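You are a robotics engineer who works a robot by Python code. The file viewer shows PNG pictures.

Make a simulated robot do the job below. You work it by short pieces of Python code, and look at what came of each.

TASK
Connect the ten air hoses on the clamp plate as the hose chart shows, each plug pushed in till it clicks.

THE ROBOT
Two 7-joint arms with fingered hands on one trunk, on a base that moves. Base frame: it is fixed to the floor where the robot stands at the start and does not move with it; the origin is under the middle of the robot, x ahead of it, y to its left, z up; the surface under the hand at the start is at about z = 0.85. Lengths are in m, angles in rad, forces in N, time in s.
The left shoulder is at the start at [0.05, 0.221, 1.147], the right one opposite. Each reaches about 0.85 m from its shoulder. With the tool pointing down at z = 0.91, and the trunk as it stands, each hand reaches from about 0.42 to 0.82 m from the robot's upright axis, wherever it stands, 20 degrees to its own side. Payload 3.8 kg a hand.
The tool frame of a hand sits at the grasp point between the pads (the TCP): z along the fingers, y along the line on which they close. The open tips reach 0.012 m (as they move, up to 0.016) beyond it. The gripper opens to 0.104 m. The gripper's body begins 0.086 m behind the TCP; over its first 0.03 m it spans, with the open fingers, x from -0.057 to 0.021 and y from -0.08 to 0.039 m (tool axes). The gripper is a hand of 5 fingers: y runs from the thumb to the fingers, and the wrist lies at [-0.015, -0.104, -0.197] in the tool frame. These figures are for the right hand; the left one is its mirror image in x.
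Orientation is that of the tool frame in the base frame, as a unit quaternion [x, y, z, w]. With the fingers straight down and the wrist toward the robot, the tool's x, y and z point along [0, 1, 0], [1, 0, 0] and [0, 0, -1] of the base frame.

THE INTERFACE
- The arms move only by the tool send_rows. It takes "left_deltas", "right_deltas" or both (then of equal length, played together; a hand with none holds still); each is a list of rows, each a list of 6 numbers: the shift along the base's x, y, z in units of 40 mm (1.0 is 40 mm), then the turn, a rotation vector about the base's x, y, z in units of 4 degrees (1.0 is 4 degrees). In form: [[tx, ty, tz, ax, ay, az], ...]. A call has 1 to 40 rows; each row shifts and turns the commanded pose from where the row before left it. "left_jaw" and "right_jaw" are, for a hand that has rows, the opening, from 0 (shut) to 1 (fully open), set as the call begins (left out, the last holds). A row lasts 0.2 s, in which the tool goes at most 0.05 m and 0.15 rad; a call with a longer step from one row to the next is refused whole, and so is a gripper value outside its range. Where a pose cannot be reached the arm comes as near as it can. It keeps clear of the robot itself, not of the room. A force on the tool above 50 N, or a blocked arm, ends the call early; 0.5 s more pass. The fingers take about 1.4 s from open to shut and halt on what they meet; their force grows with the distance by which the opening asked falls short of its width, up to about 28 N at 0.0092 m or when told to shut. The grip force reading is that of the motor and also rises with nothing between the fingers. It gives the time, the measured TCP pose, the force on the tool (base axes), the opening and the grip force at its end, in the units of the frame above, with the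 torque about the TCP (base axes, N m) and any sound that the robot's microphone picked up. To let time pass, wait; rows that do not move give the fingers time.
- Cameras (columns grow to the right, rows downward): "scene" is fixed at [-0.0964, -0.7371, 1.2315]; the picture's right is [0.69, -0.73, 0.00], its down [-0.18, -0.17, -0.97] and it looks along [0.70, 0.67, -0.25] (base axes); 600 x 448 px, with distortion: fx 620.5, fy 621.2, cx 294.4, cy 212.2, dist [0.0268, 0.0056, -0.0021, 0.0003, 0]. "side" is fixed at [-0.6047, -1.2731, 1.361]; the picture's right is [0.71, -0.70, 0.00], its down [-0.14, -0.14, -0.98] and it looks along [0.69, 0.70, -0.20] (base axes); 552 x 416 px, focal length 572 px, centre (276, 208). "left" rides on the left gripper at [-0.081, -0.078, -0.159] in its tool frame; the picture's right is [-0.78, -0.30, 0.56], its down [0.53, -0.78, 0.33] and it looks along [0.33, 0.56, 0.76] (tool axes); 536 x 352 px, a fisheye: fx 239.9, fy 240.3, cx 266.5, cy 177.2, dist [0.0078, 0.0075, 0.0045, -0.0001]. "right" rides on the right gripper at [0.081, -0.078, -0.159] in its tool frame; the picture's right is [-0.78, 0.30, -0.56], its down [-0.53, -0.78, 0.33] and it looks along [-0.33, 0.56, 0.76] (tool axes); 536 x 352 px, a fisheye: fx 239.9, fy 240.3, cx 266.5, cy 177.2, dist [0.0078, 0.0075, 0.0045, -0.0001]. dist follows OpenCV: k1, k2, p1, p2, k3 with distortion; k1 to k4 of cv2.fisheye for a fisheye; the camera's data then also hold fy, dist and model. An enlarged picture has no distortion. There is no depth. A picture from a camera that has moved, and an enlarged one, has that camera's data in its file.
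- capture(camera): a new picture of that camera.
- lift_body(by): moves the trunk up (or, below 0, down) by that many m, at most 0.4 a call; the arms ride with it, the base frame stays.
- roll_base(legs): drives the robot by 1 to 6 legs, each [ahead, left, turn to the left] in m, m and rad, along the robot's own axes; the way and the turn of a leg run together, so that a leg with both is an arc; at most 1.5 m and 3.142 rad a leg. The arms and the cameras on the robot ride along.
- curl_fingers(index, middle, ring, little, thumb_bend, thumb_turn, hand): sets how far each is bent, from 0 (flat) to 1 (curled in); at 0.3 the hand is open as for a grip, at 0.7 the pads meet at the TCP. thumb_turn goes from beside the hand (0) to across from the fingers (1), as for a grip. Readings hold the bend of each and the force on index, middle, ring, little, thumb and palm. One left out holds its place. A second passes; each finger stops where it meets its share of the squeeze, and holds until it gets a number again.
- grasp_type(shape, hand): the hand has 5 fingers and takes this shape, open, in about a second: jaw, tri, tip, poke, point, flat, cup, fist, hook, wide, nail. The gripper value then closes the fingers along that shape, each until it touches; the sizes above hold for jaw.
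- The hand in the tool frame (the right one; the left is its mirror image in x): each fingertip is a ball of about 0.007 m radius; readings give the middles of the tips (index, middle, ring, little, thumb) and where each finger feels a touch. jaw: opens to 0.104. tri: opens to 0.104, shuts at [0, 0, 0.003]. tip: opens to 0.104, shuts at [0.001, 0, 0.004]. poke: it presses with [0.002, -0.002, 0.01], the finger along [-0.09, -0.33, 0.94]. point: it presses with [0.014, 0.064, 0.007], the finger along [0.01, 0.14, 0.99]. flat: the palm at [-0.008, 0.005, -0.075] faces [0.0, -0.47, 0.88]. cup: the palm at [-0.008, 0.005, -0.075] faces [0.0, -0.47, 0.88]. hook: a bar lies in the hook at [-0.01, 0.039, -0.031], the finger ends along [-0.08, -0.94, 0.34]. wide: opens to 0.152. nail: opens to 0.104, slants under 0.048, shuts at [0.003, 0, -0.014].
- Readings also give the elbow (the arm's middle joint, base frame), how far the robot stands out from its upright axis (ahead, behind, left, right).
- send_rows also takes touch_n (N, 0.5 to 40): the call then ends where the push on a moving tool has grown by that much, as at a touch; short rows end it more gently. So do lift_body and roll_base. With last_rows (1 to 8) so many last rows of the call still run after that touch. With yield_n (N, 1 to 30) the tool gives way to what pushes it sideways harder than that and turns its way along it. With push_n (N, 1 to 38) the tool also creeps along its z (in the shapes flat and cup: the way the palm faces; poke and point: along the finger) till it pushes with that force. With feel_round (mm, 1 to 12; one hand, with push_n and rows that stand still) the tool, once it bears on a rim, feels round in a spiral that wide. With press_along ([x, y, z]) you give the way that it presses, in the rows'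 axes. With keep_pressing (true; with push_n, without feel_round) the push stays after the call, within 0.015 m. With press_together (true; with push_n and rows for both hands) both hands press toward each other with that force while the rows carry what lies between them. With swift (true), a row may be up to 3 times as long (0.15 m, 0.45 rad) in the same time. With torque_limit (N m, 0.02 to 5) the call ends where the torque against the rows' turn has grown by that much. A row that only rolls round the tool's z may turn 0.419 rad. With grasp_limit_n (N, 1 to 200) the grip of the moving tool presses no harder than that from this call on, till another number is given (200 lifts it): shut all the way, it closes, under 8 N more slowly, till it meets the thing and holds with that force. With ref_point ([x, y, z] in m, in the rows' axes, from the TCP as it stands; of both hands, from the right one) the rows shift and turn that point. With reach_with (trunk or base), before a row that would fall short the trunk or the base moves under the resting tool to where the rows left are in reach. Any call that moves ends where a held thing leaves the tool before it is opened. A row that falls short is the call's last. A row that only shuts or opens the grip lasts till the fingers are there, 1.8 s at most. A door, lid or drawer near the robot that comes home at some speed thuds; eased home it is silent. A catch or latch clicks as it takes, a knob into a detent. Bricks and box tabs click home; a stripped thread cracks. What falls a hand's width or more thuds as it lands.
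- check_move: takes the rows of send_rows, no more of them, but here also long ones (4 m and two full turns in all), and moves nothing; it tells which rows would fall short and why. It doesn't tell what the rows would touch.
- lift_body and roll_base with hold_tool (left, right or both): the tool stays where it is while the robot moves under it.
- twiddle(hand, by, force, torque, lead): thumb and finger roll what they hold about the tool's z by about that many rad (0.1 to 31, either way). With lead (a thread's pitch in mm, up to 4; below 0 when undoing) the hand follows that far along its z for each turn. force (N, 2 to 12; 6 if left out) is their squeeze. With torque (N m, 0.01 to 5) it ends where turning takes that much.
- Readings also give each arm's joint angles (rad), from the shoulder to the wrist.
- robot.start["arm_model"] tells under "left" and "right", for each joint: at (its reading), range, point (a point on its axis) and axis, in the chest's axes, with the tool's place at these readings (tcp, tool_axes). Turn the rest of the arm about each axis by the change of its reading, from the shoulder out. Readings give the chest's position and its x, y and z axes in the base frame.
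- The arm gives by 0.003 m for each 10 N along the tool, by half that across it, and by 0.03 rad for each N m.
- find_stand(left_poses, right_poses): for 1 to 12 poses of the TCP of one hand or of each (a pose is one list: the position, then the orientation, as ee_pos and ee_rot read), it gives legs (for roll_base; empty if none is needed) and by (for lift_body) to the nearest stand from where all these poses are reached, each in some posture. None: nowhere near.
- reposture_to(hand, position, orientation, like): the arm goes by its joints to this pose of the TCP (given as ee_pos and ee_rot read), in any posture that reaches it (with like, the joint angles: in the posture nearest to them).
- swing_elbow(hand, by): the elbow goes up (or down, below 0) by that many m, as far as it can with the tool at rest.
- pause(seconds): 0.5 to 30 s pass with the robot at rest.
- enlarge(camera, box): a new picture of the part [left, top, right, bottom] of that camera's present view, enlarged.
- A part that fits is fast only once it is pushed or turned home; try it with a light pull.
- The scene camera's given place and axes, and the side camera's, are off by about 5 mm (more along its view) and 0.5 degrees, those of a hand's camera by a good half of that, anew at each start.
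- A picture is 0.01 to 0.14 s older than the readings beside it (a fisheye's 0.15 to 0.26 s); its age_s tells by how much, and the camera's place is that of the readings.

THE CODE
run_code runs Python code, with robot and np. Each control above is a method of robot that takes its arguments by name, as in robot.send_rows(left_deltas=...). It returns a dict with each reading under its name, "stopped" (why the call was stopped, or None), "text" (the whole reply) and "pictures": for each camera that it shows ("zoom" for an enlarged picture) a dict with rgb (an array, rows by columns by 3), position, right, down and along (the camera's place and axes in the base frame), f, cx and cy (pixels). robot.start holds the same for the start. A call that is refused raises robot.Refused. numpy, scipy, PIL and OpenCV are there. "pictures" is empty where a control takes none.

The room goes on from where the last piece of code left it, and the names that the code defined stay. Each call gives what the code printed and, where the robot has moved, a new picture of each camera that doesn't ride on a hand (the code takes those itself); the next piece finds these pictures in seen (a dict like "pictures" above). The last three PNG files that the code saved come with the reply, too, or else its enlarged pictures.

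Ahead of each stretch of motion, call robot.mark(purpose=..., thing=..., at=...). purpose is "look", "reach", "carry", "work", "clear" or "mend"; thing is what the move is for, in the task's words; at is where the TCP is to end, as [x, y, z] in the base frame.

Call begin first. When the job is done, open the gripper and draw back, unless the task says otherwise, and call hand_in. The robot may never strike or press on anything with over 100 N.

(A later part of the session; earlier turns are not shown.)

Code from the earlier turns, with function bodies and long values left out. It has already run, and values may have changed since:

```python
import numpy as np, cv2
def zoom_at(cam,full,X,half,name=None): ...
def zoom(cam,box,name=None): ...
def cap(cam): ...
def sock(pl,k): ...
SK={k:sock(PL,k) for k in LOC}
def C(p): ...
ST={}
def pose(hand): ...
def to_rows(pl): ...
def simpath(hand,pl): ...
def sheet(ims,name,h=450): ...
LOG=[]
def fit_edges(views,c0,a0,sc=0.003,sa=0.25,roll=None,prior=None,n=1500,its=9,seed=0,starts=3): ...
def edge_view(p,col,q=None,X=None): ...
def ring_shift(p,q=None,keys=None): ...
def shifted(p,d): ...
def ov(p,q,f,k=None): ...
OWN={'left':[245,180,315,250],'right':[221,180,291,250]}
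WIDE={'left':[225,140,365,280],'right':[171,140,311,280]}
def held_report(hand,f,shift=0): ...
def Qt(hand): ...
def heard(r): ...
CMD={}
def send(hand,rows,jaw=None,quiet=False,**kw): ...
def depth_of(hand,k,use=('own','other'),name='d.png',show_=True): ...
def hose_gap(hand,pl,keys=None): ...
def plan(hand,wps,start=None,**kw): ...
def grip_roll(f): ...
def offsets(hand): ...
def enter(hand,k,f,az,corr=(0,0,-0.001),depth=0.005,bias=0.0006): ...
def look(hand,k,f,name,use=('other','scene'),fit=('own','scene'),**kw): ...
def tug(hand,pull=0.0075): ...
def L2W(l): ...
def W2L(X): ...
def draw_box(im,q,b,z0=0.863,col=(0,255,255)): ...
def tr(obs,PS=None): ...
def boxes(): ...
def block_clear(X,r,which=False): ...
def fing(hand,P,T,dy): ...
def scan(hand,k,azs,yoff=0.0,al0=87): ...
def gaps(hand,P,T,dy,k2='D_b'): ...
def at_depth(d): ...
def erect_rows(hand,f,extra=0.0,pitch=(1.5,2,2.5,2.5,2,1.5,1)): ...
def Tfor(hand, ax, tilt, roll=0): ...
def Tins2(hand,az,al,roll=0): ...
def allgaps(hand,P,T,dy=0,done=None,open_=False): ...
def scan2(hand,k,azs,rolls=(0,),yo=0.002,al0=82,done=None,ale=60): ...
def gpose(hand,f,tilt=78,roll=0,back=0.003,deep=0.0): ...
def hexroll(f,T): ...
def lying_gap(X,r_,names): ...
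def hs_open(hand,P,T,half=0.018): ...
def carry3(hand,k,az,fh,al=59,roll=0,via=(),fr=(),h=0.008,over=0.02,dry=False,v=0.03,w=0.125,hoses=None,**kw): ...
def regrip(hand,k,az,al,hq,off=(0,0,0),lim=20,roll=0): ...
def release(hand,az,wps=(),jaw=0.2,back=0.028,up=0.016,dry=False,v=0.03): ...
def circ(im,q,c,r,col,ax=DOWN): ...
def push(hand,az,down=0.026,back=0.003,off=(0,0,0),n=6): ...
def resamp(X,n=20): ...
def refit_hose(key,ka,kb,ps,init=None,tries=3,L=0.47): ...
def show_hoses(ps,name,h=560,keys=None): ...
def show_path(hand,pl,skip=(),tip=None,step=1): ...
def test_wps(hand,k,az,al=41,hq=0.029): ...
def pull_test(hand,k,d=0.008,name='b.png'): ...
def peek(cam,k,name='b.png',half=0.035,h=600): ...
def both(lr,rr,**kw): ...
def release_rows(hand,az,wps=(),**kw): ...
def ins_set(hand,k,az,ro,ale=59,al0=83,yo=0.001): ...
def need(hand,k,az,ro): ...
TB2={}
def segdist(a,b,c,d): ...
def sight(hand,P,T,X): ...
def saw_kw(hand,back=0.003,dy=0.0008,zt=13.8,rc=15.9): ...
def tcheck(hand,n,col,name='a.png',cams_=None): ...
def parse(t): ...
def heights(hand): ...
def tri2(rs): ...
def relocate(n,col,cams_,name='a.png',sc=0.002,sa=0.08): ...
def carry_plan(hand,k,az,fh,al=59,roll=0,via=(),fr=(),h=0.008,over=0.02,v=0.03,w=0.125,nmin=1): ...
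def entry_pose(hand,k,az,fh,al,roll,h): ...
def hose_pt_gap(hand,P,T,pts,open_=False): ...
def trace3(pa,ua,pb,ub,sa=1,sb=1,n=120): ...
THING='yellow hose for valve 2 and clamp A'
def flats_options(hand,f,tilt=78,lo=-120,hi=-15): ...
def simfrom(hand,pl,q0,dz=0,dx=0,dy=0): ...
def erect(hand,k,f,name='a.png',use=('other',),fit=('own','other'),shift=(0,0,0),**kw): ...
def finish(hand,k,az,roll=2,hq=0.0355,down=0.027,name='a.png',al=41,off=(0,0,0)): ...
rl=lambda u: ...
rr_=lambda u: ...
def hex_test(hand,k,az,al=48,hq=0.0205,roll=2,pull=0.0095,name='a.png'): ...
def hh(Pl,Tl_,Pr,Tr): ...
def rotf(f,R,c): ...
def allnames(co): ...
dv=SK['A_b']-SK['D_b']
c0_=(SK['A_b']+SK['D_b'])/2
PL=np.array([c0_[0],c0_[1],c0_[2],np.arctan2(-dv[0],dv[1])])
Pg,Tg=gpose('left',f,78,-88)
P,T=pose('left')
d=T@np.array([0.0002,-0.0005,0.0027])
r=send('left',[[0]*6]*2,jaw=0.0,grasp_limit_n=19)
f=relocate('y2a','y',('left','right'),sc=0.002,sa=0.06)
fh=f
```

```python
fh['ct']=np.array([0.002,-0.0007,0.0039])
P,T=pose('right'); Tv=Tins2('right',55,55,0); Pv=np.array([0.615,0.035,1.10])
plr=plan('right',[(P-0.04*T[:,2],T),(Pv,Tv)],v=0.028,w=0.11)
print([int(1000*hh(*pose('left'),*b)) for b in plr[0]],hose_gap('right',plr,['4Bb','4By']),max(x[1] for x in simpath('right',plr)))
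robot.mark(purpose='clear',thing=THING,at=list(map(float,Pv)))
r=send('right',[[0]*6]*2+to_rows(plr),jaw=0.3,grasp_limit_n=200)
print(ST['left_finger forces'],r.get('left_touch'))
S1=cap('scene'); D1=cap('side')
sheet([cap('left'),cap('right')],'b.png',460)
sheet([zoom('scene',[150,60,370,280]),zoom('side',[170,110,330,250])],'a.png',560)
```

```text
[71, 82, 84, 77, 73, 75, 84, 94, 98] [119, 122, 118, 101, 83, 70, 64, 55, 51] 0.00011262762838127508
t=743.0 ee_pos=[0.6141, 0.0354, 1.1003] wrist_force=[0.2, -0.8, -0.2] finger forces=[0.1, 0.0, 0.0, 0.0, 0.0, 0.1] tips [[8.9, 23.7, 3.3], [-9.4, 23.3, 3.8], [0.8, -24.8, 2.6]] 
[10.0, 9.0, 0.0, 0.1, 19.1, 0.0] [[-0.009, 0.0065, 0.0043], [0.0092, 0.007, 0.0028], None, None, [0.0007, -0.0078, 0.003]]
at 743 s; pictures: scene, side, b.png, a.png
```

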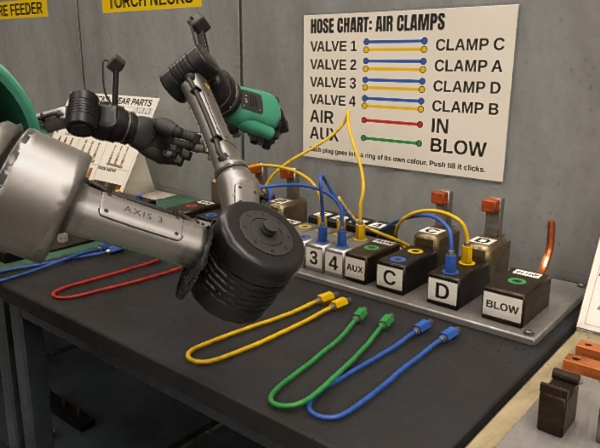

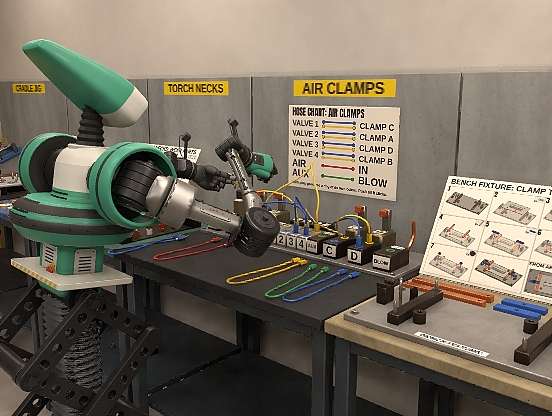

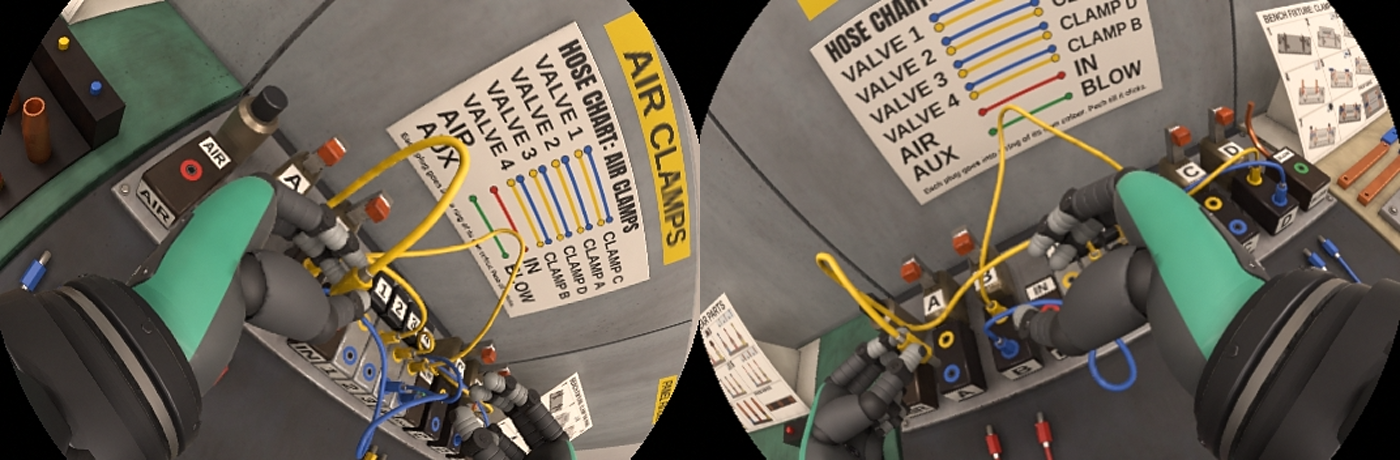

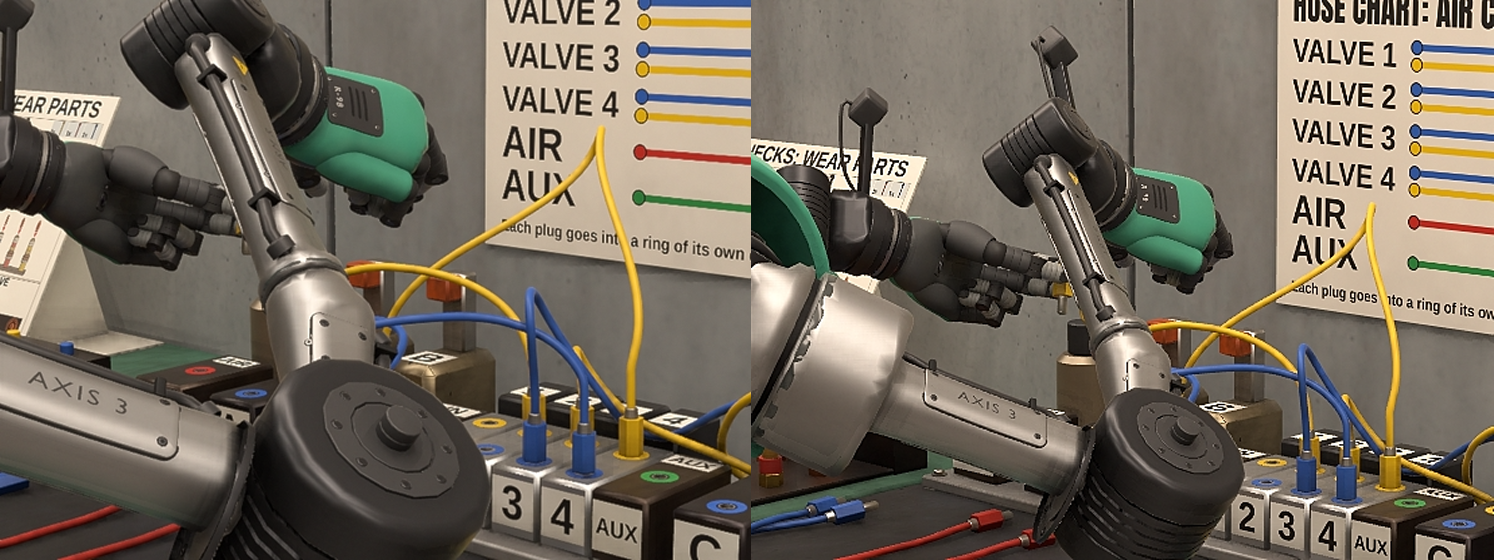

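```python
K='A_y'; 
for az in(-30,-45,-60,-75): print(az,TB2.get((K,'left',az)))
for az,ro in[(-45,8),(-52,8),(-58,8),(-52,12)]:
    Pe,Te=entry_pose('left',K,az,fh,56,ro,-0.003); print(az,ro,allgaps('left',Pe,Te,0.002),'finish',allgaps('left',SK[K]+[0,0,0.0355-0.012]-Tins2('left',az,41,2)@Qt('left'),Tins2('left',az,41,2),0.002))
pl=carry3('left',K,-52,fh,al=56,roll=8,via=[(0.685,0.215,1.0)],fr=[0.7],dry=True,over=0.018)
```

```text
-30 (np.float64(0.004796524310268151), 6, {'AIR_r': np.float64(0.021369936912004762), 'A_b': np.float64(0.0029491486901494484), 'B_b': np.float64(0.061239462182765596), 'B_y': np.float64(0.05337580516411332)})
-45 (np.float64(0.006973812137004759), 12, {'AIR_r': np.float64(0.005353260642541384), 'A_b': np.float64(-0.002287678073625023), 'B_b': np.float64(0.061607845800548545), 'B_y': np.float64(0.05239266053147405)})
-60 (np.float64(0.005076010063937219), 12, {'AIR_r': np.float64(-0.004364548117355837), 'A_b': np.float64(-0.0013065046247507867), 'B_b': np.float64(0.06616762153740913), 'B_y': np.float64(0.05568325766191488)})
-75 (np.float64(-0.00021456210362767215), 12, {'AIR_r': np.float64(-0.010879879388595878), 'A_b': np.float64(0.005193165626293417), 'B_b': np.float64(0.06759349769844245), 'B_y': np.float64(0.060454289237211224)})
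-45 8 [ 7 12 57 63] finish [ 7 16 66 72]
-52 8 [ 5 13 58 64] finish [ 6 16 68 73]
-58 8 [ 3 12 59 65] finish [ 5 16 69 75]
-52 12 [ 7 13 58 63] finish [ 6 16 68 73]
9 turn [33. -7. -4.] q [ 1.18  0.79 -1.18  1.58  0.24 -0.68  2.15] elbow [0.27 0.47 1.04] err 0.0001 lean [-6.4 19.8]
[0.63  0.165 1.031] [126 115 108  93] [81, 211, 249, 202, 123]
[0.641 0.176 1.017] [115 101  98  84] [76, 213, 247, 189, 112]
[0.657 0.192 0.998] [98 82 90 78] [71, 219, 245, 173, 101]
[0.674 0.208 0.98 ] [81 67 81 69] [68, 225, 246, 160, 94]
[0.693 0.217 0.963] [59 56 73 65] [67, 227, 245, 152, 81]
[0.715 0.221 0.947] [39 45 68 64] [70, 226, 238, 151, 67]
[0.729 0.223 0.933] [20 34 59 59] [71, 227, 235, 150, 61]
[0.732 0.223 0.923] [11 25 56 58] [71, 228, 235, 146, 60]
[0.732 0.223 0.92 ] [ 9 22 55 59] [71, 229, 235, 145, 61]
entry [ 5 13 58 64]
at 743 s; pictures: none, as the robot has not moved
```

```python
AZ=-48
r=carry3('left',K,AZ,fh,al=56,roll=9,via=[(0.685,0.215,1.0)],fr=[0.7],over=0.018); print(r.get('left_touch'))
S1=cap('scene'); D1=cap('side')
f=look('left',K,fh,'a.png',use=('other',),fit=('own','other'))
sheet([cap('left'),cap('right')],'b.png',460)
```

```text
t=745.1 ee_pos=[0.7332, 0.2131, 0.9495] wrist_force=[-0.7, -0.1, -0.8] finger forces=[9.3, 9.6, 0.1, 0.0, 19.4, 0.1] tips [[-9.4, 10.5, 3.7], [9.6, 10.7, 4.1], [-0.6, -13.0, 3.7]] 
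[[-0.0092, 0.0068, 0.0035], [0.0096, 0.0069, 0.0038], None, None, [-0.0004, -0.0083, 0.0028]]
held: centre [ 3.  -0.4  5.5] tilt 76.9 side -0.9 alts [(47.9, [0.0, 0.0, 0.0]), (47.5, [-0.0, 0.0, 0.0])]
own shift [ 1.2 -0.4] 125 other [-1.8 -0.8] 220 | tip - socket (mm) [-0.1 -5.1  7.3] lean (deg) [-7.9 20.2]
at 748 s; pictures: scene, side, a.png, b.png
```

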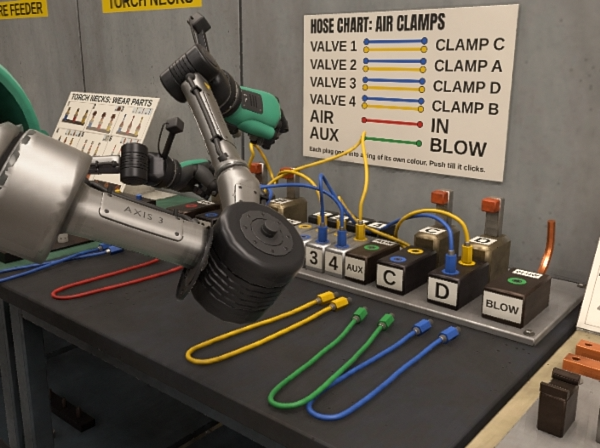

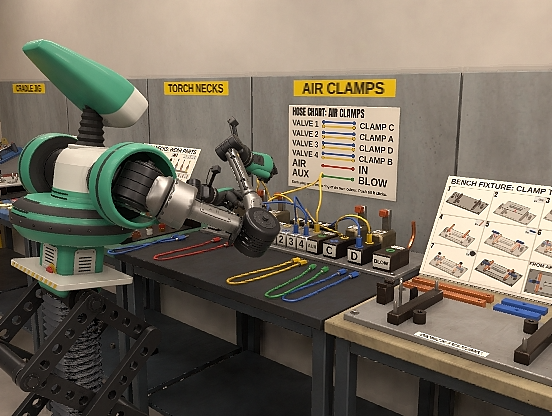

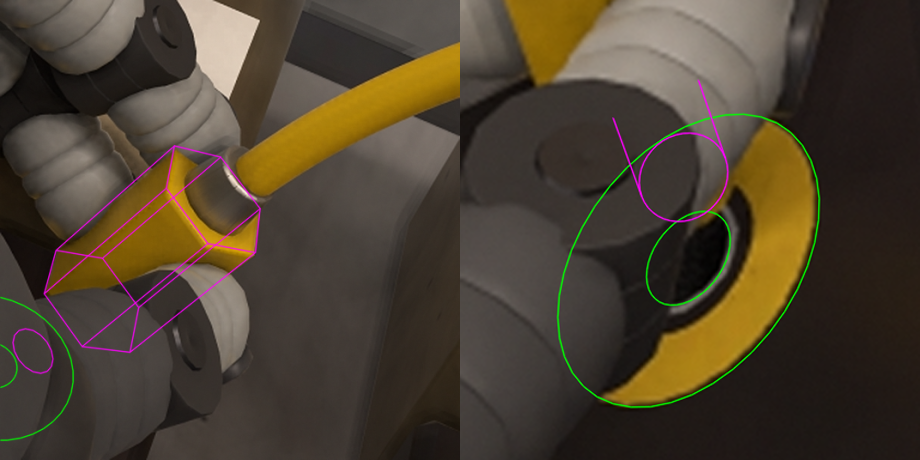

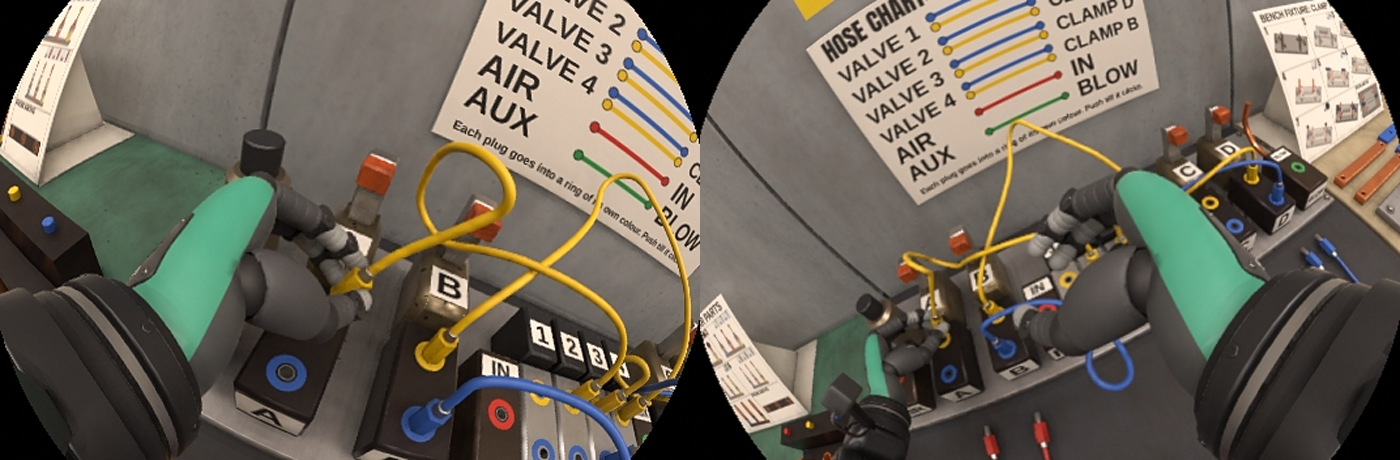

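```python
fo=C(cap('right')); p=zoom_at('right',fo,SK[K]+[-0.01,0,0.015],28)
d,n=ring_shift(p,keys=['A_b']); print(d,n)
sheet([p,ov(p,shifted(p,d),f,K)],'a.png',640)
```

```text
[-1.23509469e-03  9.17217274e-05  0.00000000e+00] 179
at 752 s; pictures: a.png
```

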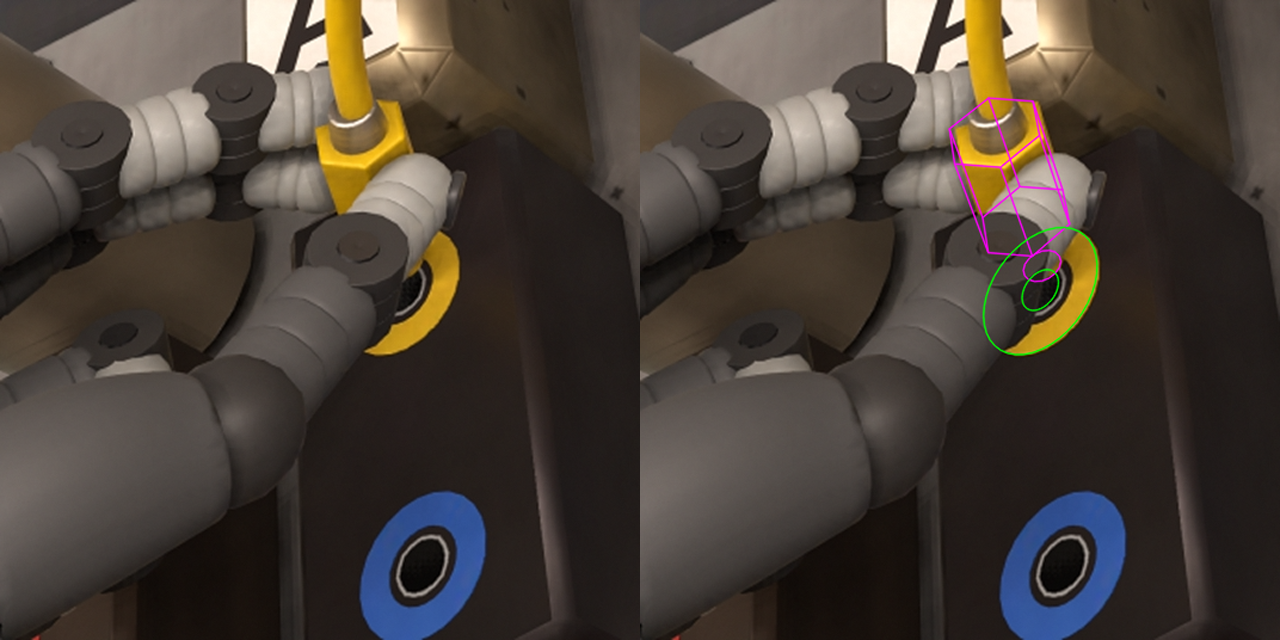

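```python
po=zoom('left',OWN['left']); pw=zoom('left',WIDE['left']); P,T=pose('left')
for ks in (['A_b'],['B_b','B_y'],['A_b','B_b','B_y']):
    print(ks,ring_shift(pw,keys=ks))
do,_=ring_shift(pw,keys=['A_b','B_b','B_y']); d2,_=ring_shift(p,keys=['A_b','A_y']); print(d2)
res=[]
for dd in (d2,d):
    V=[edge_view(po,'y',shifted(po,do),f['c']),edge_view(p,'y',shifted(p,dd),f['c'])]
    g=fit_edges(V,f['c'],f['ax'],sc=0.002,sa=0.06,its=13,starts=3,roll=f['roll'],n=1200); held_report('left',g,-do); print(np.round((g['tip']-SK[K])*1000,1),np.round(np.degrees(g['ax'][:2]),1)); res.append(g)
g=res[0]
pz=zoom_at('right',fo,SK[K]+[0,0,0.025],14)
sheet([ov(po,shifted(po,do),g,K),ov(pz,shifted(pz,d2),g,K)],'a.png',600)
```

```text
['A_b'] (array([ 0.00101518, -0.00074911,  0.        ]), 53)
['B_b', 'B_y'] (array([ 0.00047939, -0.00015469,  0.        ]), 116)
['A_b', 'B_b', 'B_y'] (array([ 0.00111479, -0.00053395,  0.        ]), 121)
[-0.00160215 -0.00058792  0.        ]
held: centre [ 3.2 -0.5  5.8] tilt 77.9 side 0.2 alts [(46.2, [0.0, 0.0, 0.0]), (46.0, [0.0, -0.0, -0.0]), (46.0, [-0.0, 0.0, -0.0])]
[ 0.  -4.4  7.1] [-7.8 21.6]
held: centre [ 3.8 -0.1  6.8] tilt 77.2 side 1.5 alts [(47.7, [0.0, 0.0, 0.0]), (47.5, [-0.1, 0.0, 0.0]), (47.3, [-0.0, 0.0, 0.0])]
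[ 1.5 -4.2  6.2] [-6.4 22. ]
at 756 s; pictures: a.png
```

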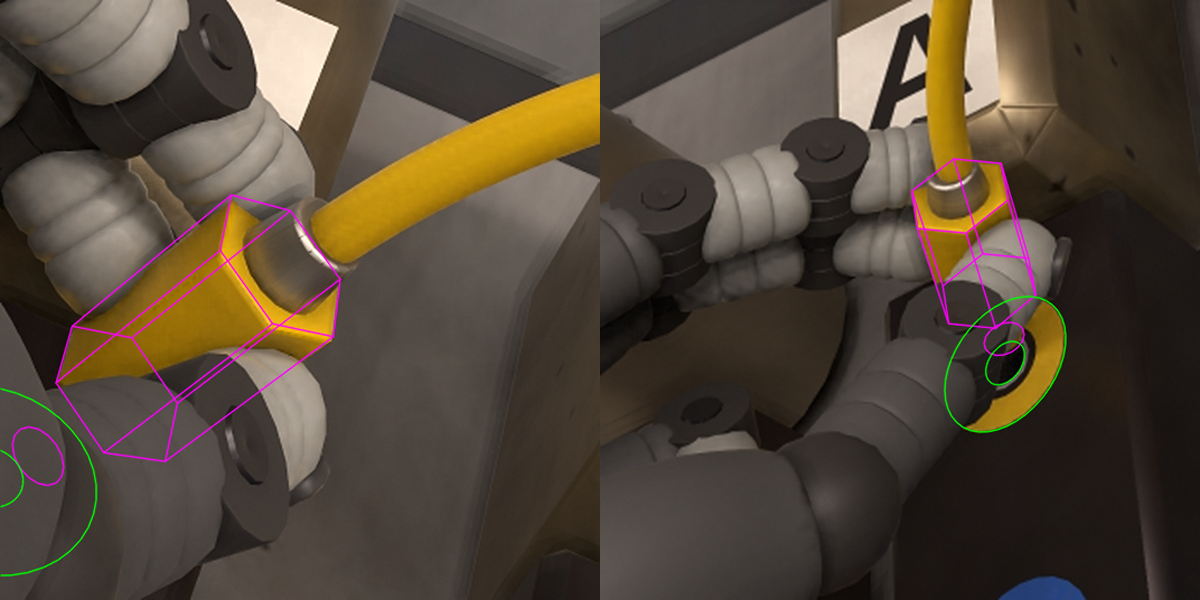

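```python
f=dict(g); f['tip']=SK[K]+np.array([0.0003,-0.0045,0.0070])
r=enter('left',K,f,AZ,corr=0.0013*f['ax'],depth=0.0042); print(r.get('left_touch'),ST['left_ft_torque'])
_=cap('side')
f=look('left',K,f,'a.png',use=('other',),fit=('own','other'))
```

```text
t=757.0 ee_pos=[0.7332, 0.2188, 0.9407] wrist_force=[-0.9, 0.1, 1.9] finger forces=[10.0, 8.6, 0.0, 0.1, 18.9, 0.1] tips [[-9.4, 10.5, 3.7], [8.5, 11.3, 2.0], [-1.1, -12.8, 3.5]] 
[[-0.0091, 0.0062, 0.0042], [0.009, 0.0066, 0.0028], None, None, [-0.0004, -0.008, 0.0032]] [-0.03, -0.02, -0.03]
held: centre [ 3.  -1.2  4.2] tilt 77.2 side -1.6 alts [(51.2, [0.0, 0.0, 0.0]), (50.9, [0.1, 0.0, -0.0])]
own shift [0.4 0.4] 172 other [-1.9 -0.8] 181 | tip - socket (mm) [-0.9 -0.1 -0.9] lean (deg) [-8.5 19.9]
at 757 s; pictures: scene, side, a.png
```

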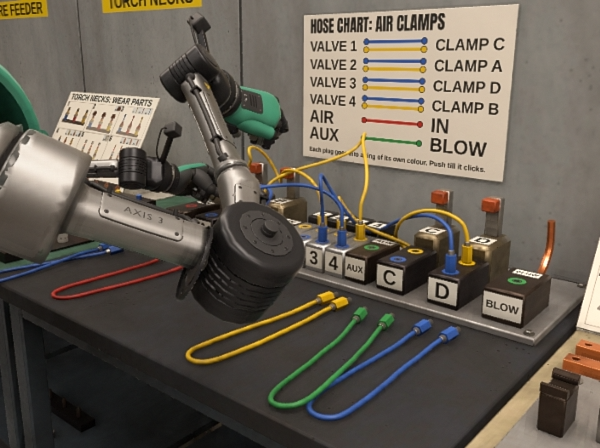

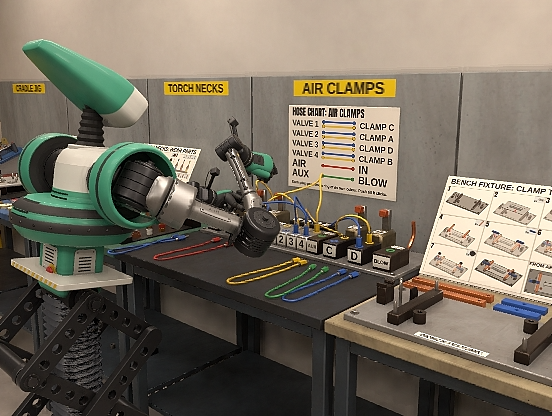

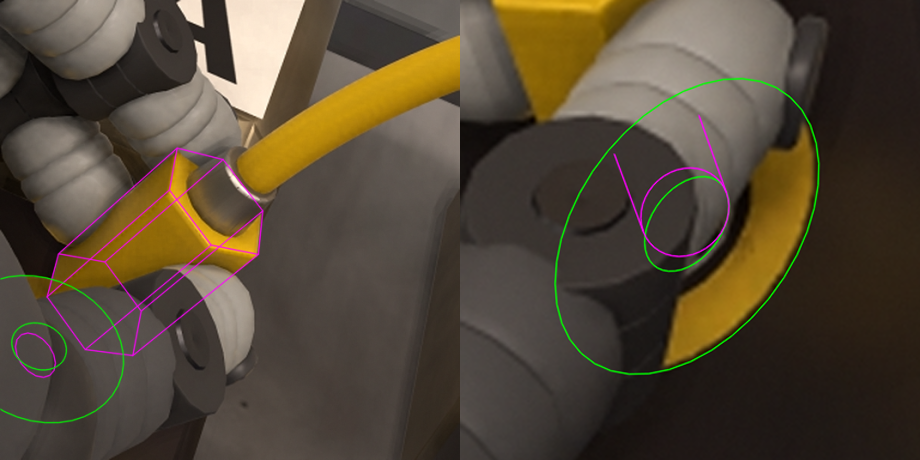

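```python
P,T=pose('left'); print(np.round(1000*(P+T@(np.array([0.0025,-0.0007,0.0039])+0.028*f['at'])-SK[K]),1), np.round(CMD['left'][0]-P,4))
f=erect('left',K,f,shift=(0.0004,0,0))
```

```text
[-0.4  0.9 -1.2] [-0.0003 -0.0004 -0.0012]
t=758.8 ee_pos=[0.7258, 0.2301, 0.9347] wrist_force=[-3.7, 0.4, 5.4] finger forces=[10.6, 6.1, 0.0, 0.1, 17.5, 0.1] tips [[-9.9, 11.6, 4.7], [9.9, 7.4, 2.7], [-2.1, -10.3, 1.8]] 
[-0.06, 0.08, 0.0] [[-0.0096, 0.008, 0.0035], [0.0059, 0.0053, 0.0103], None, None, [-0.0018, -0.0072, 0.0029]] []
held: centre [-2.1 -0.7  6.5] tilt 44.9 side -12.0 alts [(50.4, [0.0, 0.0, 0.0]), (50.3, [0.2, 0.1, 0.0])]
own shift [-0.3  0.4] 277 other [-0.7  1.8] 246 | tip - socket (mm) [-0.7 -0.3 -7.3] lean (deg) [0.1 1.7]
at 759 s; pictures: scene, side, a.png
```

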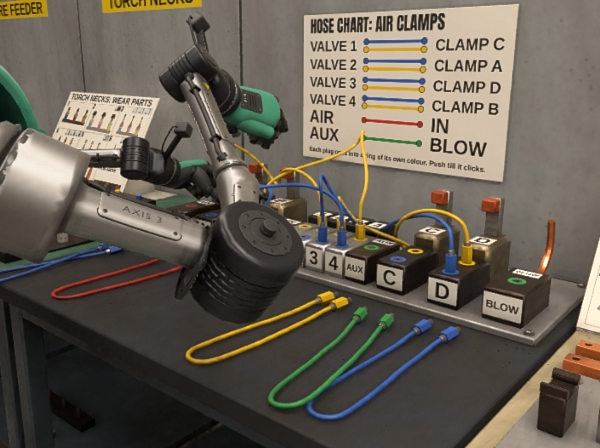

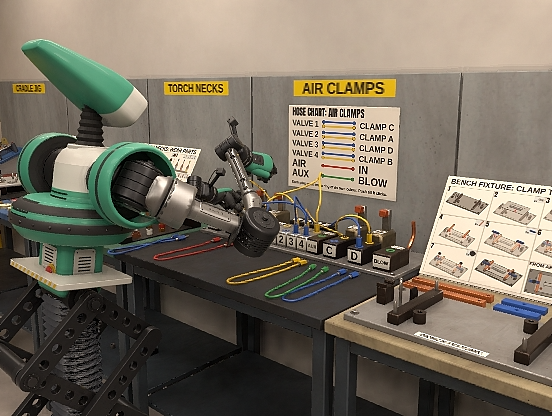

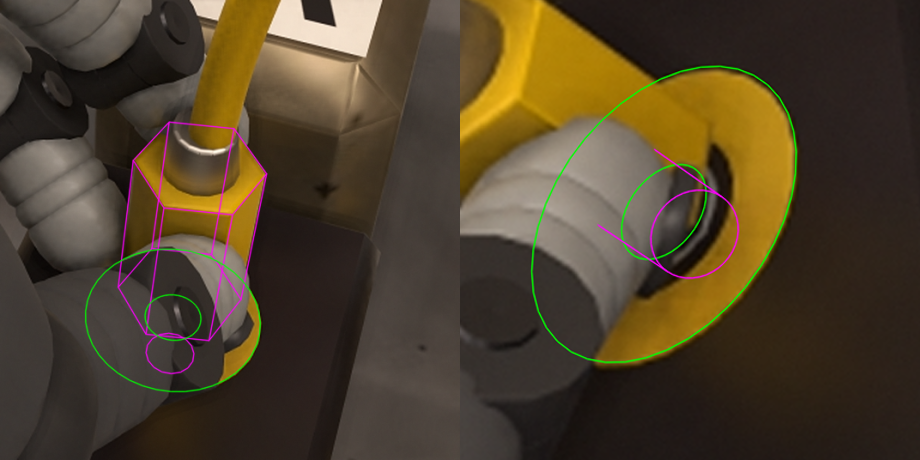

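```python
ok=finish('left',K,AZ,hq=0.0358); print(ok)
```

```text
t=760.7 ee_pos=[0.7299, 0.2294, 0.9512] wrist_force=[-0.5, 0.4, -0.7] finger forces=[0.0, 0.0, 0.0, 0.0, 0.1, 0.0] tips [[-9.5, 17.7, 3.9], [8.8, 17.3, 4.5], [-0.4, -19.3, 2.8]] 
t=762.1 ee_pos=[0.7312, 0.2277, 0.9523] wrist_force=[-1.7, 0.0, 1.2] finger forces=[0.7, 2.8, 0.1, 0.0, 4.1, 0.1] tips [[-8.4, 4.7, 3.2], [8.4, 9.6, 3.9], [-1.3, -13.0, 2.4]] 
[[-0.003, 0.0015, 0.0031], [0.0067, 0.0047, 0.0071], None, None, [0.0025, -0.0093, 0.0067]] [-0.1, 3.2, 4.3]
False
at 762 s; pictures: scene, side, a.png
```

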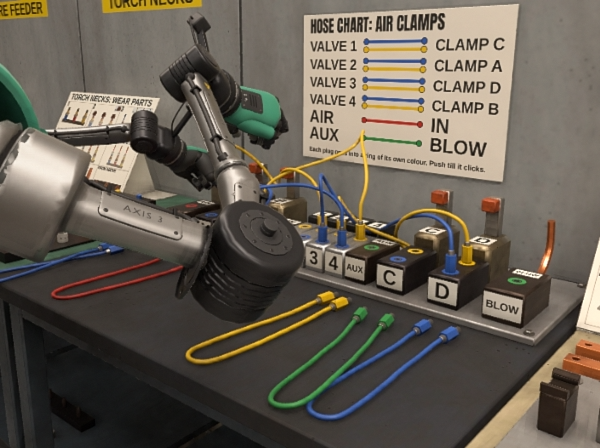

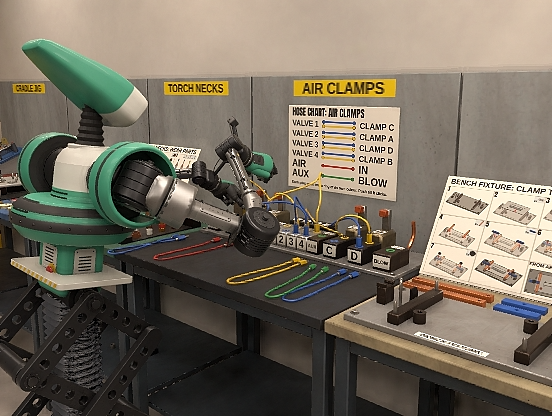

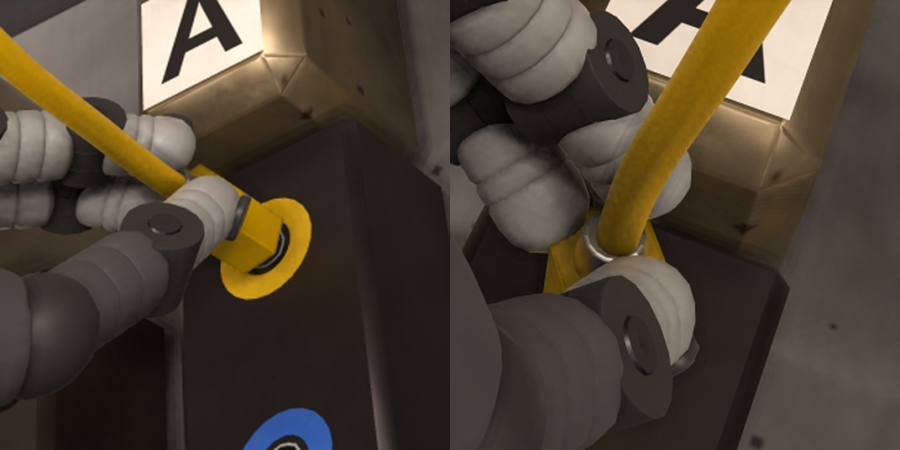

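```python
print(LOG[-1][:1500])
r=send('left',[[0]*6]*2); print(r.get('left_touch'),offsets('left'))
```

```text
t: 762.1
left_ee_pos: [0.7312, 0.2277, 0.9523]
left_ee_rot: [0.385, 0.853, -0.126, 0.328]
left_wrist_force: [-1.7, 0.0, 1.2]
left_mean force: [-0.26, -0.17, 0.32]
left_ft_torque: [-0.02, 0.02, 0.0]
left_finger_gap: 0.0084
left_grip_force: 6.0
left_shape: tri
left_bend: [0.71, 0.69, 0.97, 0.98, 0.65, 1.0]
left_finger forces: [0.7, 2.8, 0.1, 0.0, 4.1, 0.1]
left_fingertips: [[-0.0084, 0.0047, 0.0032], [0.0084, 0.0096, 0.0039], [0.0247, -0.0063, -0.0582], [0.0358, -0.0077, -0.0643], [-0.0013, -0.013, 0.0024]]
left_touch: [[-0.003, 0.0015, 0.0031], [0.0067, 0.0047, 0.0071], -, -, [0.0025, -0.0093, 0.0067]]
left_joint angles: [1.34, 0.733, -1.234, 1.527, 0.55, -0.997, 1.913]
left_elbow: [0.2903, 0.4588, 1.07]
right_ee_pos: [0.6148, 0.0365, 1.1002]
right_ee_rot: [0.785, 0.411, 0.412, -0.213]
right_wrist_force: [-1.2, 0.1, 0.3]
right_mean force: [-0.08, 0.15, -0.15]
right_ft_torque: [0.03, 0.01, 0.0]
right_finger_gap: 0.0319
right_grip_force: 0.1
right_shape: tri
right_bend: [0.58, 0.58, 0.95, 0.96, 0.58, 1.0]
right_finger forces: [0.0, 0.0, 0.1, 0.0, 0.0, 0.0]
right_fingertips: [[0.0089, 0.0237, 0.0033], [-0.0094, 0.0233, 0.0038], [-0.0248, -0.0072, -0.0555], [-0.0356, -0.0079, -0.0624], [0.0008, -0.0248, 0.0026]]
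right_joint angles: [1.141, 0.545, -0.787, 2.016, 0.429, -1.405, 1.941]
right_elbow: [0.3024, -0.2909, 1.0239]
left joints allow a turn about the tool's z of: [2.269, -1.745]
trunk travel left (down, up): [-0.225, 0.231]
robot x, y, heading: [0.017, 0.0619, -0.001]
stands 
t=763.0 ee_pos=[0.7312, 0.228, 0.9527] wrist_force=[-0.4, -0.2, 2.7] finger forces=[1.9, 6.0, 0.0, 0.1, 8.5, 0.0] tips [[-8.0, 4.1, 3.2], [8.3, 8.8, 5.3], [-0.8, -12.4, 2.0]] 
[[-0.0024, 0.0008, 0.0039], [0.0074, 0.0052, 0.0086], None, None, [0.0008, -0.0084, 0.0052]] [0.7, 3.3, 3.2]
at 763 s; pictures: scene, side
```

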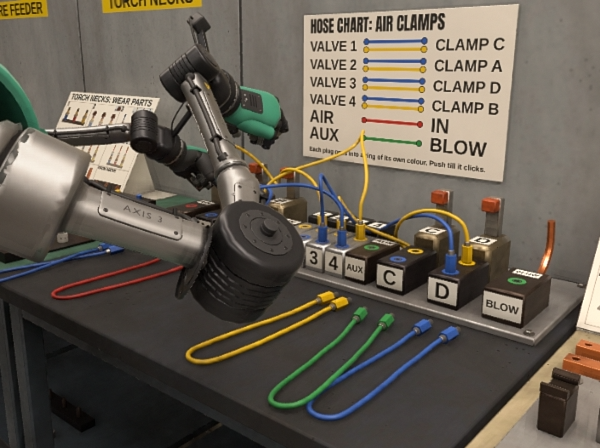

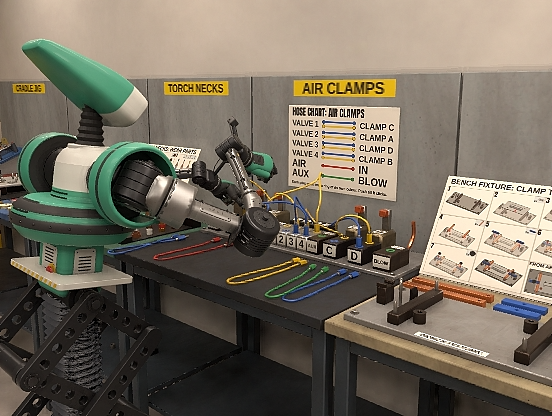

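```python
def line_(t,key):
    return next((l.split(': ',1)[1] for l in t.split('\n') if l.startswith(key)),None)
for i,t in enumerate(LOG):
    if 'snap' in (line_(t,'heard') or ''):
        for j in (i-1,i):
            h_='left' if float(eval(line_(LOG[j],'left_finger forces'))[4])>1 else 'right'
            print(j,line_(LOG[j],'t:'),h_,line_(LOG[j],h_+'_finger forces'),line_(LOG[j],h_+'_touch'),line_(LOG[j],h_+'_wrist_force'),line_(LOG[j],h_+'_ee_pos'),line_(LOG[j],'heard'))
```

```text
-1 763.0 left [1.9, 6.0, 0.0, 0.1, 8.5, 0.0] [[-0.0024, 0.0008, 0.0039], [0.0074, 0.0052, 0.0086], -, -, [0.0008, -0.0084, 0.0052]] [-0.4, -0.2, 2.7] [0.7312, 0.228, 0.9527] None
0 51.1 right [19.3, 0.1, 0.0, 0.1, 4.9, 0.0] [[0.001, 0.0049, 0.0075], -, -, -, [0.0021, -0.005, 0.0052]] [2.5, -4.7, 20.5] [0.7014, -0.3034, 0.946] snap
21 99.3 left [9.2, 2.8, 0.0, 0.0, 11.6, 0.1] [[-0.0071, 0.0067, 0.0047], [0.005, 0.0045, 0.0112], -, -, [-0.0016, -0.0065, 0.0027]] [-1.0, 1.1, 5.3] [0.691, -0.0914, 0.9371] None
22 101.1 left [14.1, 16.0, 0.0, 0.1, 16.2, 0.0] [[-0.0107, 0.0018, 0.0053], [0.0117, -0.0016, 0.0037], -, -, [-0.0035, -0.007, 0.0073]] [-3.8, 8.0, 13.2] [0.6899, -0.0873, 0.9233] snap
59 206.1 left [2.8, 4.0, 0.0, 0.1, 7.0, 0.0] [[-0.0058, 0.0022, 0.0021], [0.008, 0.0076, 0.0049], -, -, [0.0016, -0.0082, 0.0052]] [-0.3, 0.4, 0.8] [0.6776, 0.1331, 0.9436] None
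60 207.6 left [9.1, 10.2, 0.0, 0.0, 20.3, 0.0] [[-0.0072, 0.0052, 0.0016], [0.0083, 0.0081, 0.0035], -, -, [-0.0037, -0.0057, 0.003]] [-1.2, 0.7, 22.6] [0.6777, 0.1352, 0.9383] snap
114 309.6 left [4.9, 7.4, 0.0, 0.1, 11.6, 0.0] [[-0.007, 0.0038, 0.0028], [0.0069, 0.0081, 0.0064], -, -, [0.0001, -0.0072, 0.0041]] [0.0, -0.7, -0.3] [0.6892, -0.0568, 0.9468] None
115 310.9 left [8.8, 10.7, 0.0, 0.1, 19.5, 0.0] [[-0.0078, 0.0052, 0.0042], [0.0059, 0.0076, 0.008], -, -, [-0.0016, -0.0066, 0.003]] [-4.0, 1.6, 16.2] [0.6889, -0.0563, 0.9377] snap
141 364.6 right [4.8, 6.8, 0.0, 0.0, 11.3, 0.0] [[0.0089, 0.0044, 0.003], [-0.007, 0.0083, 0.0099], -, -, [0.001, -0.0078, 0.0054]] [0.5, -1.3, 1.5] [0.7566, -0.2997, 0.9447] None
142 365.9 right [11.9, 11.7, 0.1, 0.0, 18.6, 0.0] [[0.007, 0.0064, 0.0044], [-0.0068, 0.0091, 0.0114], -, -, [0.0019, -0.0074, 0.0052]] [0.5, -2.3, 18.8] [0.7561, -0.3, 0.9378] snap
158 392.8 right [8.6, 11.8, 0.1, 0.0, 17.3, 0.0] [[0.0044, 0.0044, 0.0039], [-0.0064, 0.009, 0.0074], -, -, [-0.0004, -0.0039, 0.0035]] [0.2, -0.3, 1.4] [0.7419, -0.0573, 0.9505] None
159 394.4 right [12.5, 15.7, 0.0, 0.0, 29.8, 0.0] [[0.0081, 0.005, 0.0035], [-0.0044, 0.0094, 0.0085], -, -, [0.0015, -0.003, 0.0034]] [0.3, -1.2, 27.0] [0.7418, -0.0612, 0.941] snap
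164 399.8 right [9.9, 14.7, 0.0, 0.1, 17.3, 0.0] [[0.005, 0.0056, 0.0064], [-0.0065, 0.0082, 0.0081], -, -, [-0.0004, -0.0016, 0.0053]] [1.1, -0.5, 3.5] [0.7461, -0.0602, 0.9536] None
165 401.4 right [20.4, 21.9, 0.1, 0.1, 26.1, 0.0] [[0.0043, 0.0064, 0.005], [-0.0062, 0.009, 0.0084], -, -, [-0.0008, -0.003, 0.0051]] [2.3, 0.0, 29.1] [0.7435, -0.0607, 0.9453] snap
171 410.6 right [3.4, 10.6, 0.0, 0.0, 15.3, 0.0] [[0.0033, -0.0007, 0.0017], [-0.0092, 0.0051, 0.0052], -, -, [-0.0016, -0.0062, 0.003]] [2.5, 1.4, 2.2] [0.7451, -0.0589, 0.9511] None
172 412.2 right [11.8, 19.4, 0.0, 0.1, 23.6, 0.1] [[0.0051, 0.0011, 0.0012], [-0.0084, 0.0058, 0.0077], -, -, [0.0012, -0.0065, 0.0032]] [7.2, 1.9, 31.8] [0.7466, -0.0585, 0.9424] snap
249 571.5 left [7.2, 9.2, 0.0, 0.0, 15.8, 0.0] [[-0.0069, 0.0037, 0.0028], [0.0073, 0.0065, 0.0102], -, -, [-0.0007, -0.0073, 0.0062]] [-0.4, 1.0, 3.5] [0.7331, 0.1381, 0.9485] None
250 573.5 left [0.0, 0.0, 0.0, 0.1, 33.2, 0.0] [-, -, -, -, [-0.0008, -0.008, 0.0047]] [2.5, 1.9, 28.9] [0.7333, 0.1407, 0.9434] snap
262 596.5 right [5.2, 9.5, 0.1, 0.1, 13.1, 0.1] [[0.0063, 0.0043, 0.0038], [-0.0065, 0.0067, 0.0109], -, -, [-0.001, -0.0067, 0.0058]] [-0.5, -0.8, 1.9] [0.7466, -0.1014, 0.9506] None
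263 598.1 right [10.8, 15.7, 0.1, 0.1, 31.8, 0.0] [[0.0091, 0.0035, 0.0041], [-0.0029, 0.0071, 0.0117], -, -, [0.0031, -0.0065, 0.0049]] [0.3, -2.8, 25.3] [0.7464, -0.105, 0.9419] snap
288 672.1 left [3.4, 7.7, 0.0, 0.0, 10.7, 0.0] [[-0.0037, 0.0019, 0.002], [0.0058, 0.0063, 0.0053], -, -, [0.0012, -0.0074, 0.0038]] [-0.6, 0.7, 1.3] [0.7432, -0.0133, 0.9501] None
289 673.9 left [9.0, 9.9, 0.0, 0.0, 32.0, 0.0] [[-0.0116, 0.0051, 0.0013], [0.0115, 0.0042, 0.0116], -, -, [-0.0073, -0.0043, 0.0039]] [-3.9, 0.6, 21.7] [0.7399, -0.0087, 0.9387] snap
308 720.7 left [2.7, 10.7, 0.0, 0.0, 13.0, 0.0] [[-0.0032, 0.001, 0.0021], [0.0084, 0.0062, 0.0065], -, -, [0.0011, -0.0061, 0.0037]] [0.5, 1.0, 1.5] [0.7431, -0.012, 0.9515] None
309 722.4 left [11.7, 20.6, 0.0, 0.0, 25.3, 0.1] [[-0.0061, 0.0044, 0.0014], [0.0043, 0.0075, 0.0062], -, -, [-0.0031, -0.0047, 0.0031]] [3.1, -0.8, 25.5] [0.7428, -0.011, 0.941] snap
at 763 s; pictures: none, as the robot has not moved
```

```python
def press_tug(hand,k,az,down=0.027,name='a.png'):
    oh='left' if hand=='right' else 'right'; ims=[]; ok=False
    r=push(hand,az,down=down,back=0.003); ff=ST[hand+'_finger forces']; ims.append(peek(oh,k,name=None))
    if heard(r) and ff[4]>5 and ff[0]+ff[1]>5:
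        z0=pose(hand)[0][2]; r=tug(hand,0.0105); print('rise',round(1000*(pose(hand)[0][2]-z0),1),heard(r),r.get(hand+'_touch')); ok=True
    ims+=[peek(oh,k,name=None),zoom(hand,OWN[hand])]; sheet(ims,name,450); return ok
press_tug('left',K,AZ)
```

```text
t=764.6 ee_pos=[0.7264, 0.2331, 0.9415] wrist_force=[-3.7, 2.7, 25.2] finger forces=[12.6, 23.5, 0.0, 0.1, 26.4, 0.0] tips [[-14.2, 4.2, 4.4], [6.9, 7.4, 4.9], [-6.1, -9.9, 1.8]] ['heard: snap']
['heard: snap'] [[-0.0103, 0.0022, 0.0042], [0.0032, 0.0055, 0.011], None, None, [-0.0054, -0.0069, 0.0052]] [0.05, 0.01, 0.06]
t=766.0 ee_pos=[0.7281, 0.2316, 0.9451] wrist_force=[-0.9, 1.3, -0.2] finger forces=[1.4, 13.3, 0.1, 0.0, 15.5, 0.0] tips [[-12.7, 3.3, 3.5], [6.9, 7.4, 4.9], [-4.1, -10.4, 2.0]] ['stops so far: 1, the hardest at 55 N', 'stopped in row 3 (left hand): the force on the tool passed its limit at 55 N (the readings are from after the stop); the commanded pose is now the measured one']
rise 3.6 [] [[-0.0082, 0.001, 0.005], [0.0022, 0.0049, 0.01], None, None, [-0.0045, -0.0059, 0.0042]]
at 766 s; hardest force stop 55 N; pictures: scene, side, a.png
```

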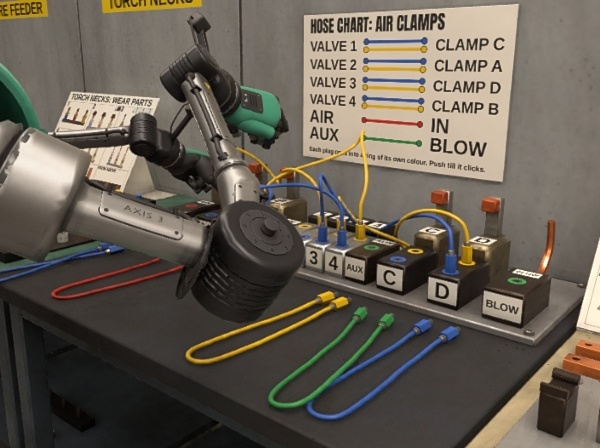

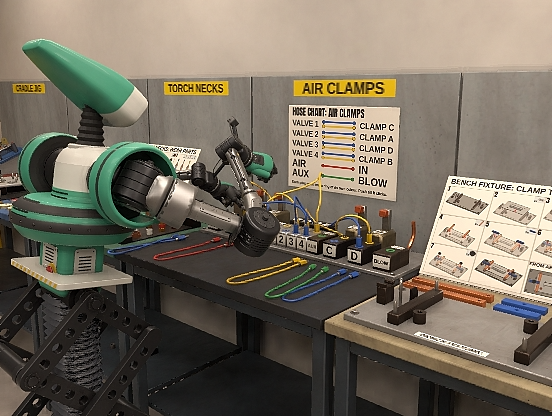

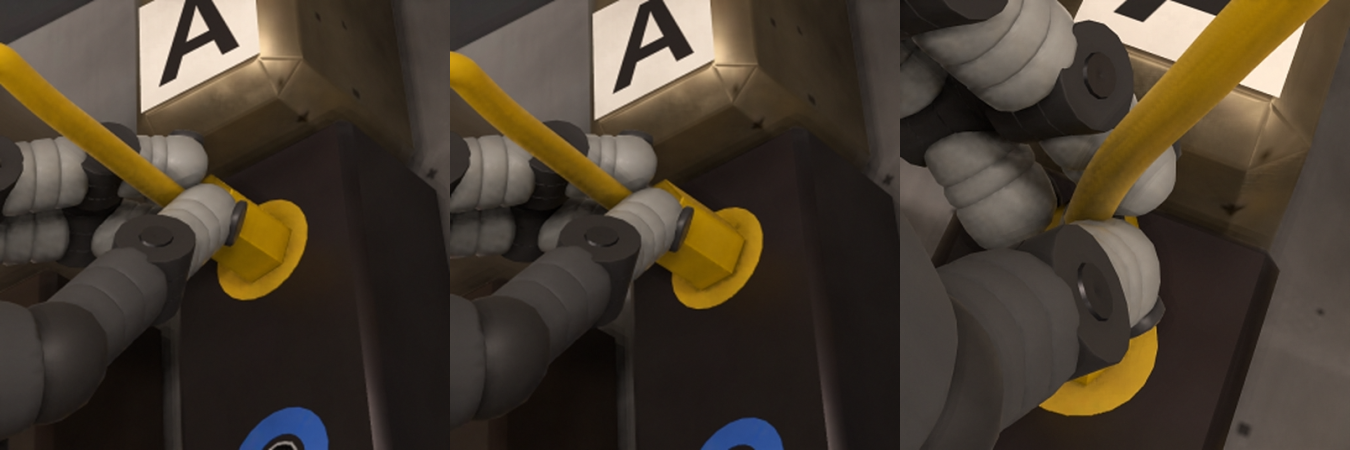

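```python
print([l for l in LOG[-1].split('\n') if not l.startswith('right')])
S1=cap('scene'); D1=cap('side')
fd=depth_of('left',K,use=('own','other'),name='d.png')
```

```text
['t: 766.0', 'left_ee_pos: [0.7281, 0.2316, 0.9451]', 'left_ee_rot: [0.386, 0.855, -0.123, 0.324]', 'left_wrist_force: [-0.9, 1.3, -0.2]', 'left_ft_torque: [0.1, 0.0, 0.0]', 'left_finger_gap: 0.0', 'left_grip_force: 22.2', 'left_shape: tri', 'left_bend: [0.7, 0.68, 1.0, 1.0, 0.67, 1.0]', 'left_finger forces: [1.4, 13.3, 0.1, 0.0, 15.5, 0.0]', 'left_fingertips: [[-0.0127, 0.0033, 0.0035], [0.0069, 0.0074, 0.0049], [0.0257, -0.0041, -0.0653], [0.0361, -0.0058, -0.0698], [-0.0041, -0.0104, 0.002]]', 'left_touch: [[-0.0082, 0.001, 0.005], [0.0022, 0.0049, 0.01], -, -, [-0.0045, -0.0059, 0.0042]]', 'left_joint angles: [1.318, 0.737, -1.216, 1.532, 0.538, -1.004, 1.902]', 'left_elbow: [0.2907, 0.4575, 1.0669]', "left joints allow a turn about the tool's z of: [2.269, -1.745]", 'trunk travel left (down, up): [-0.226, 0.231]', 'robot x, y, heading: [0.017, 0.0619, -0.001]', 'stands out: [0.734, 0.341, 0.473, 0.427]', 'chest position: [0.0297, 0.0616, 1.1534]', 'chest axes: [[0.9901, 0.0027, -0.1402], [-0.0027, 1.0, -0.0001], [0.1402, 0.0005, 0.9901]]', 'stops so far: 1, the hardest at 55 N', 'stopped in row 3 (left hand): the force on the tool passed its limit at 55 N (the readings are from after the stop); the commanded pose is now the measured one']
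[-2.4  1. ] 180 [0.7 0.3] 322 tip - socket [  0.5   1.1 -13.8] lean [2. 3.] [(25.0, [0.0, 0.0, 0.0]), (24.0, [-0.3, -0.6, 1.8]), (18.3, [-0.1, -0.3, 0.7])]
at 766 s; pictures: d.png
```

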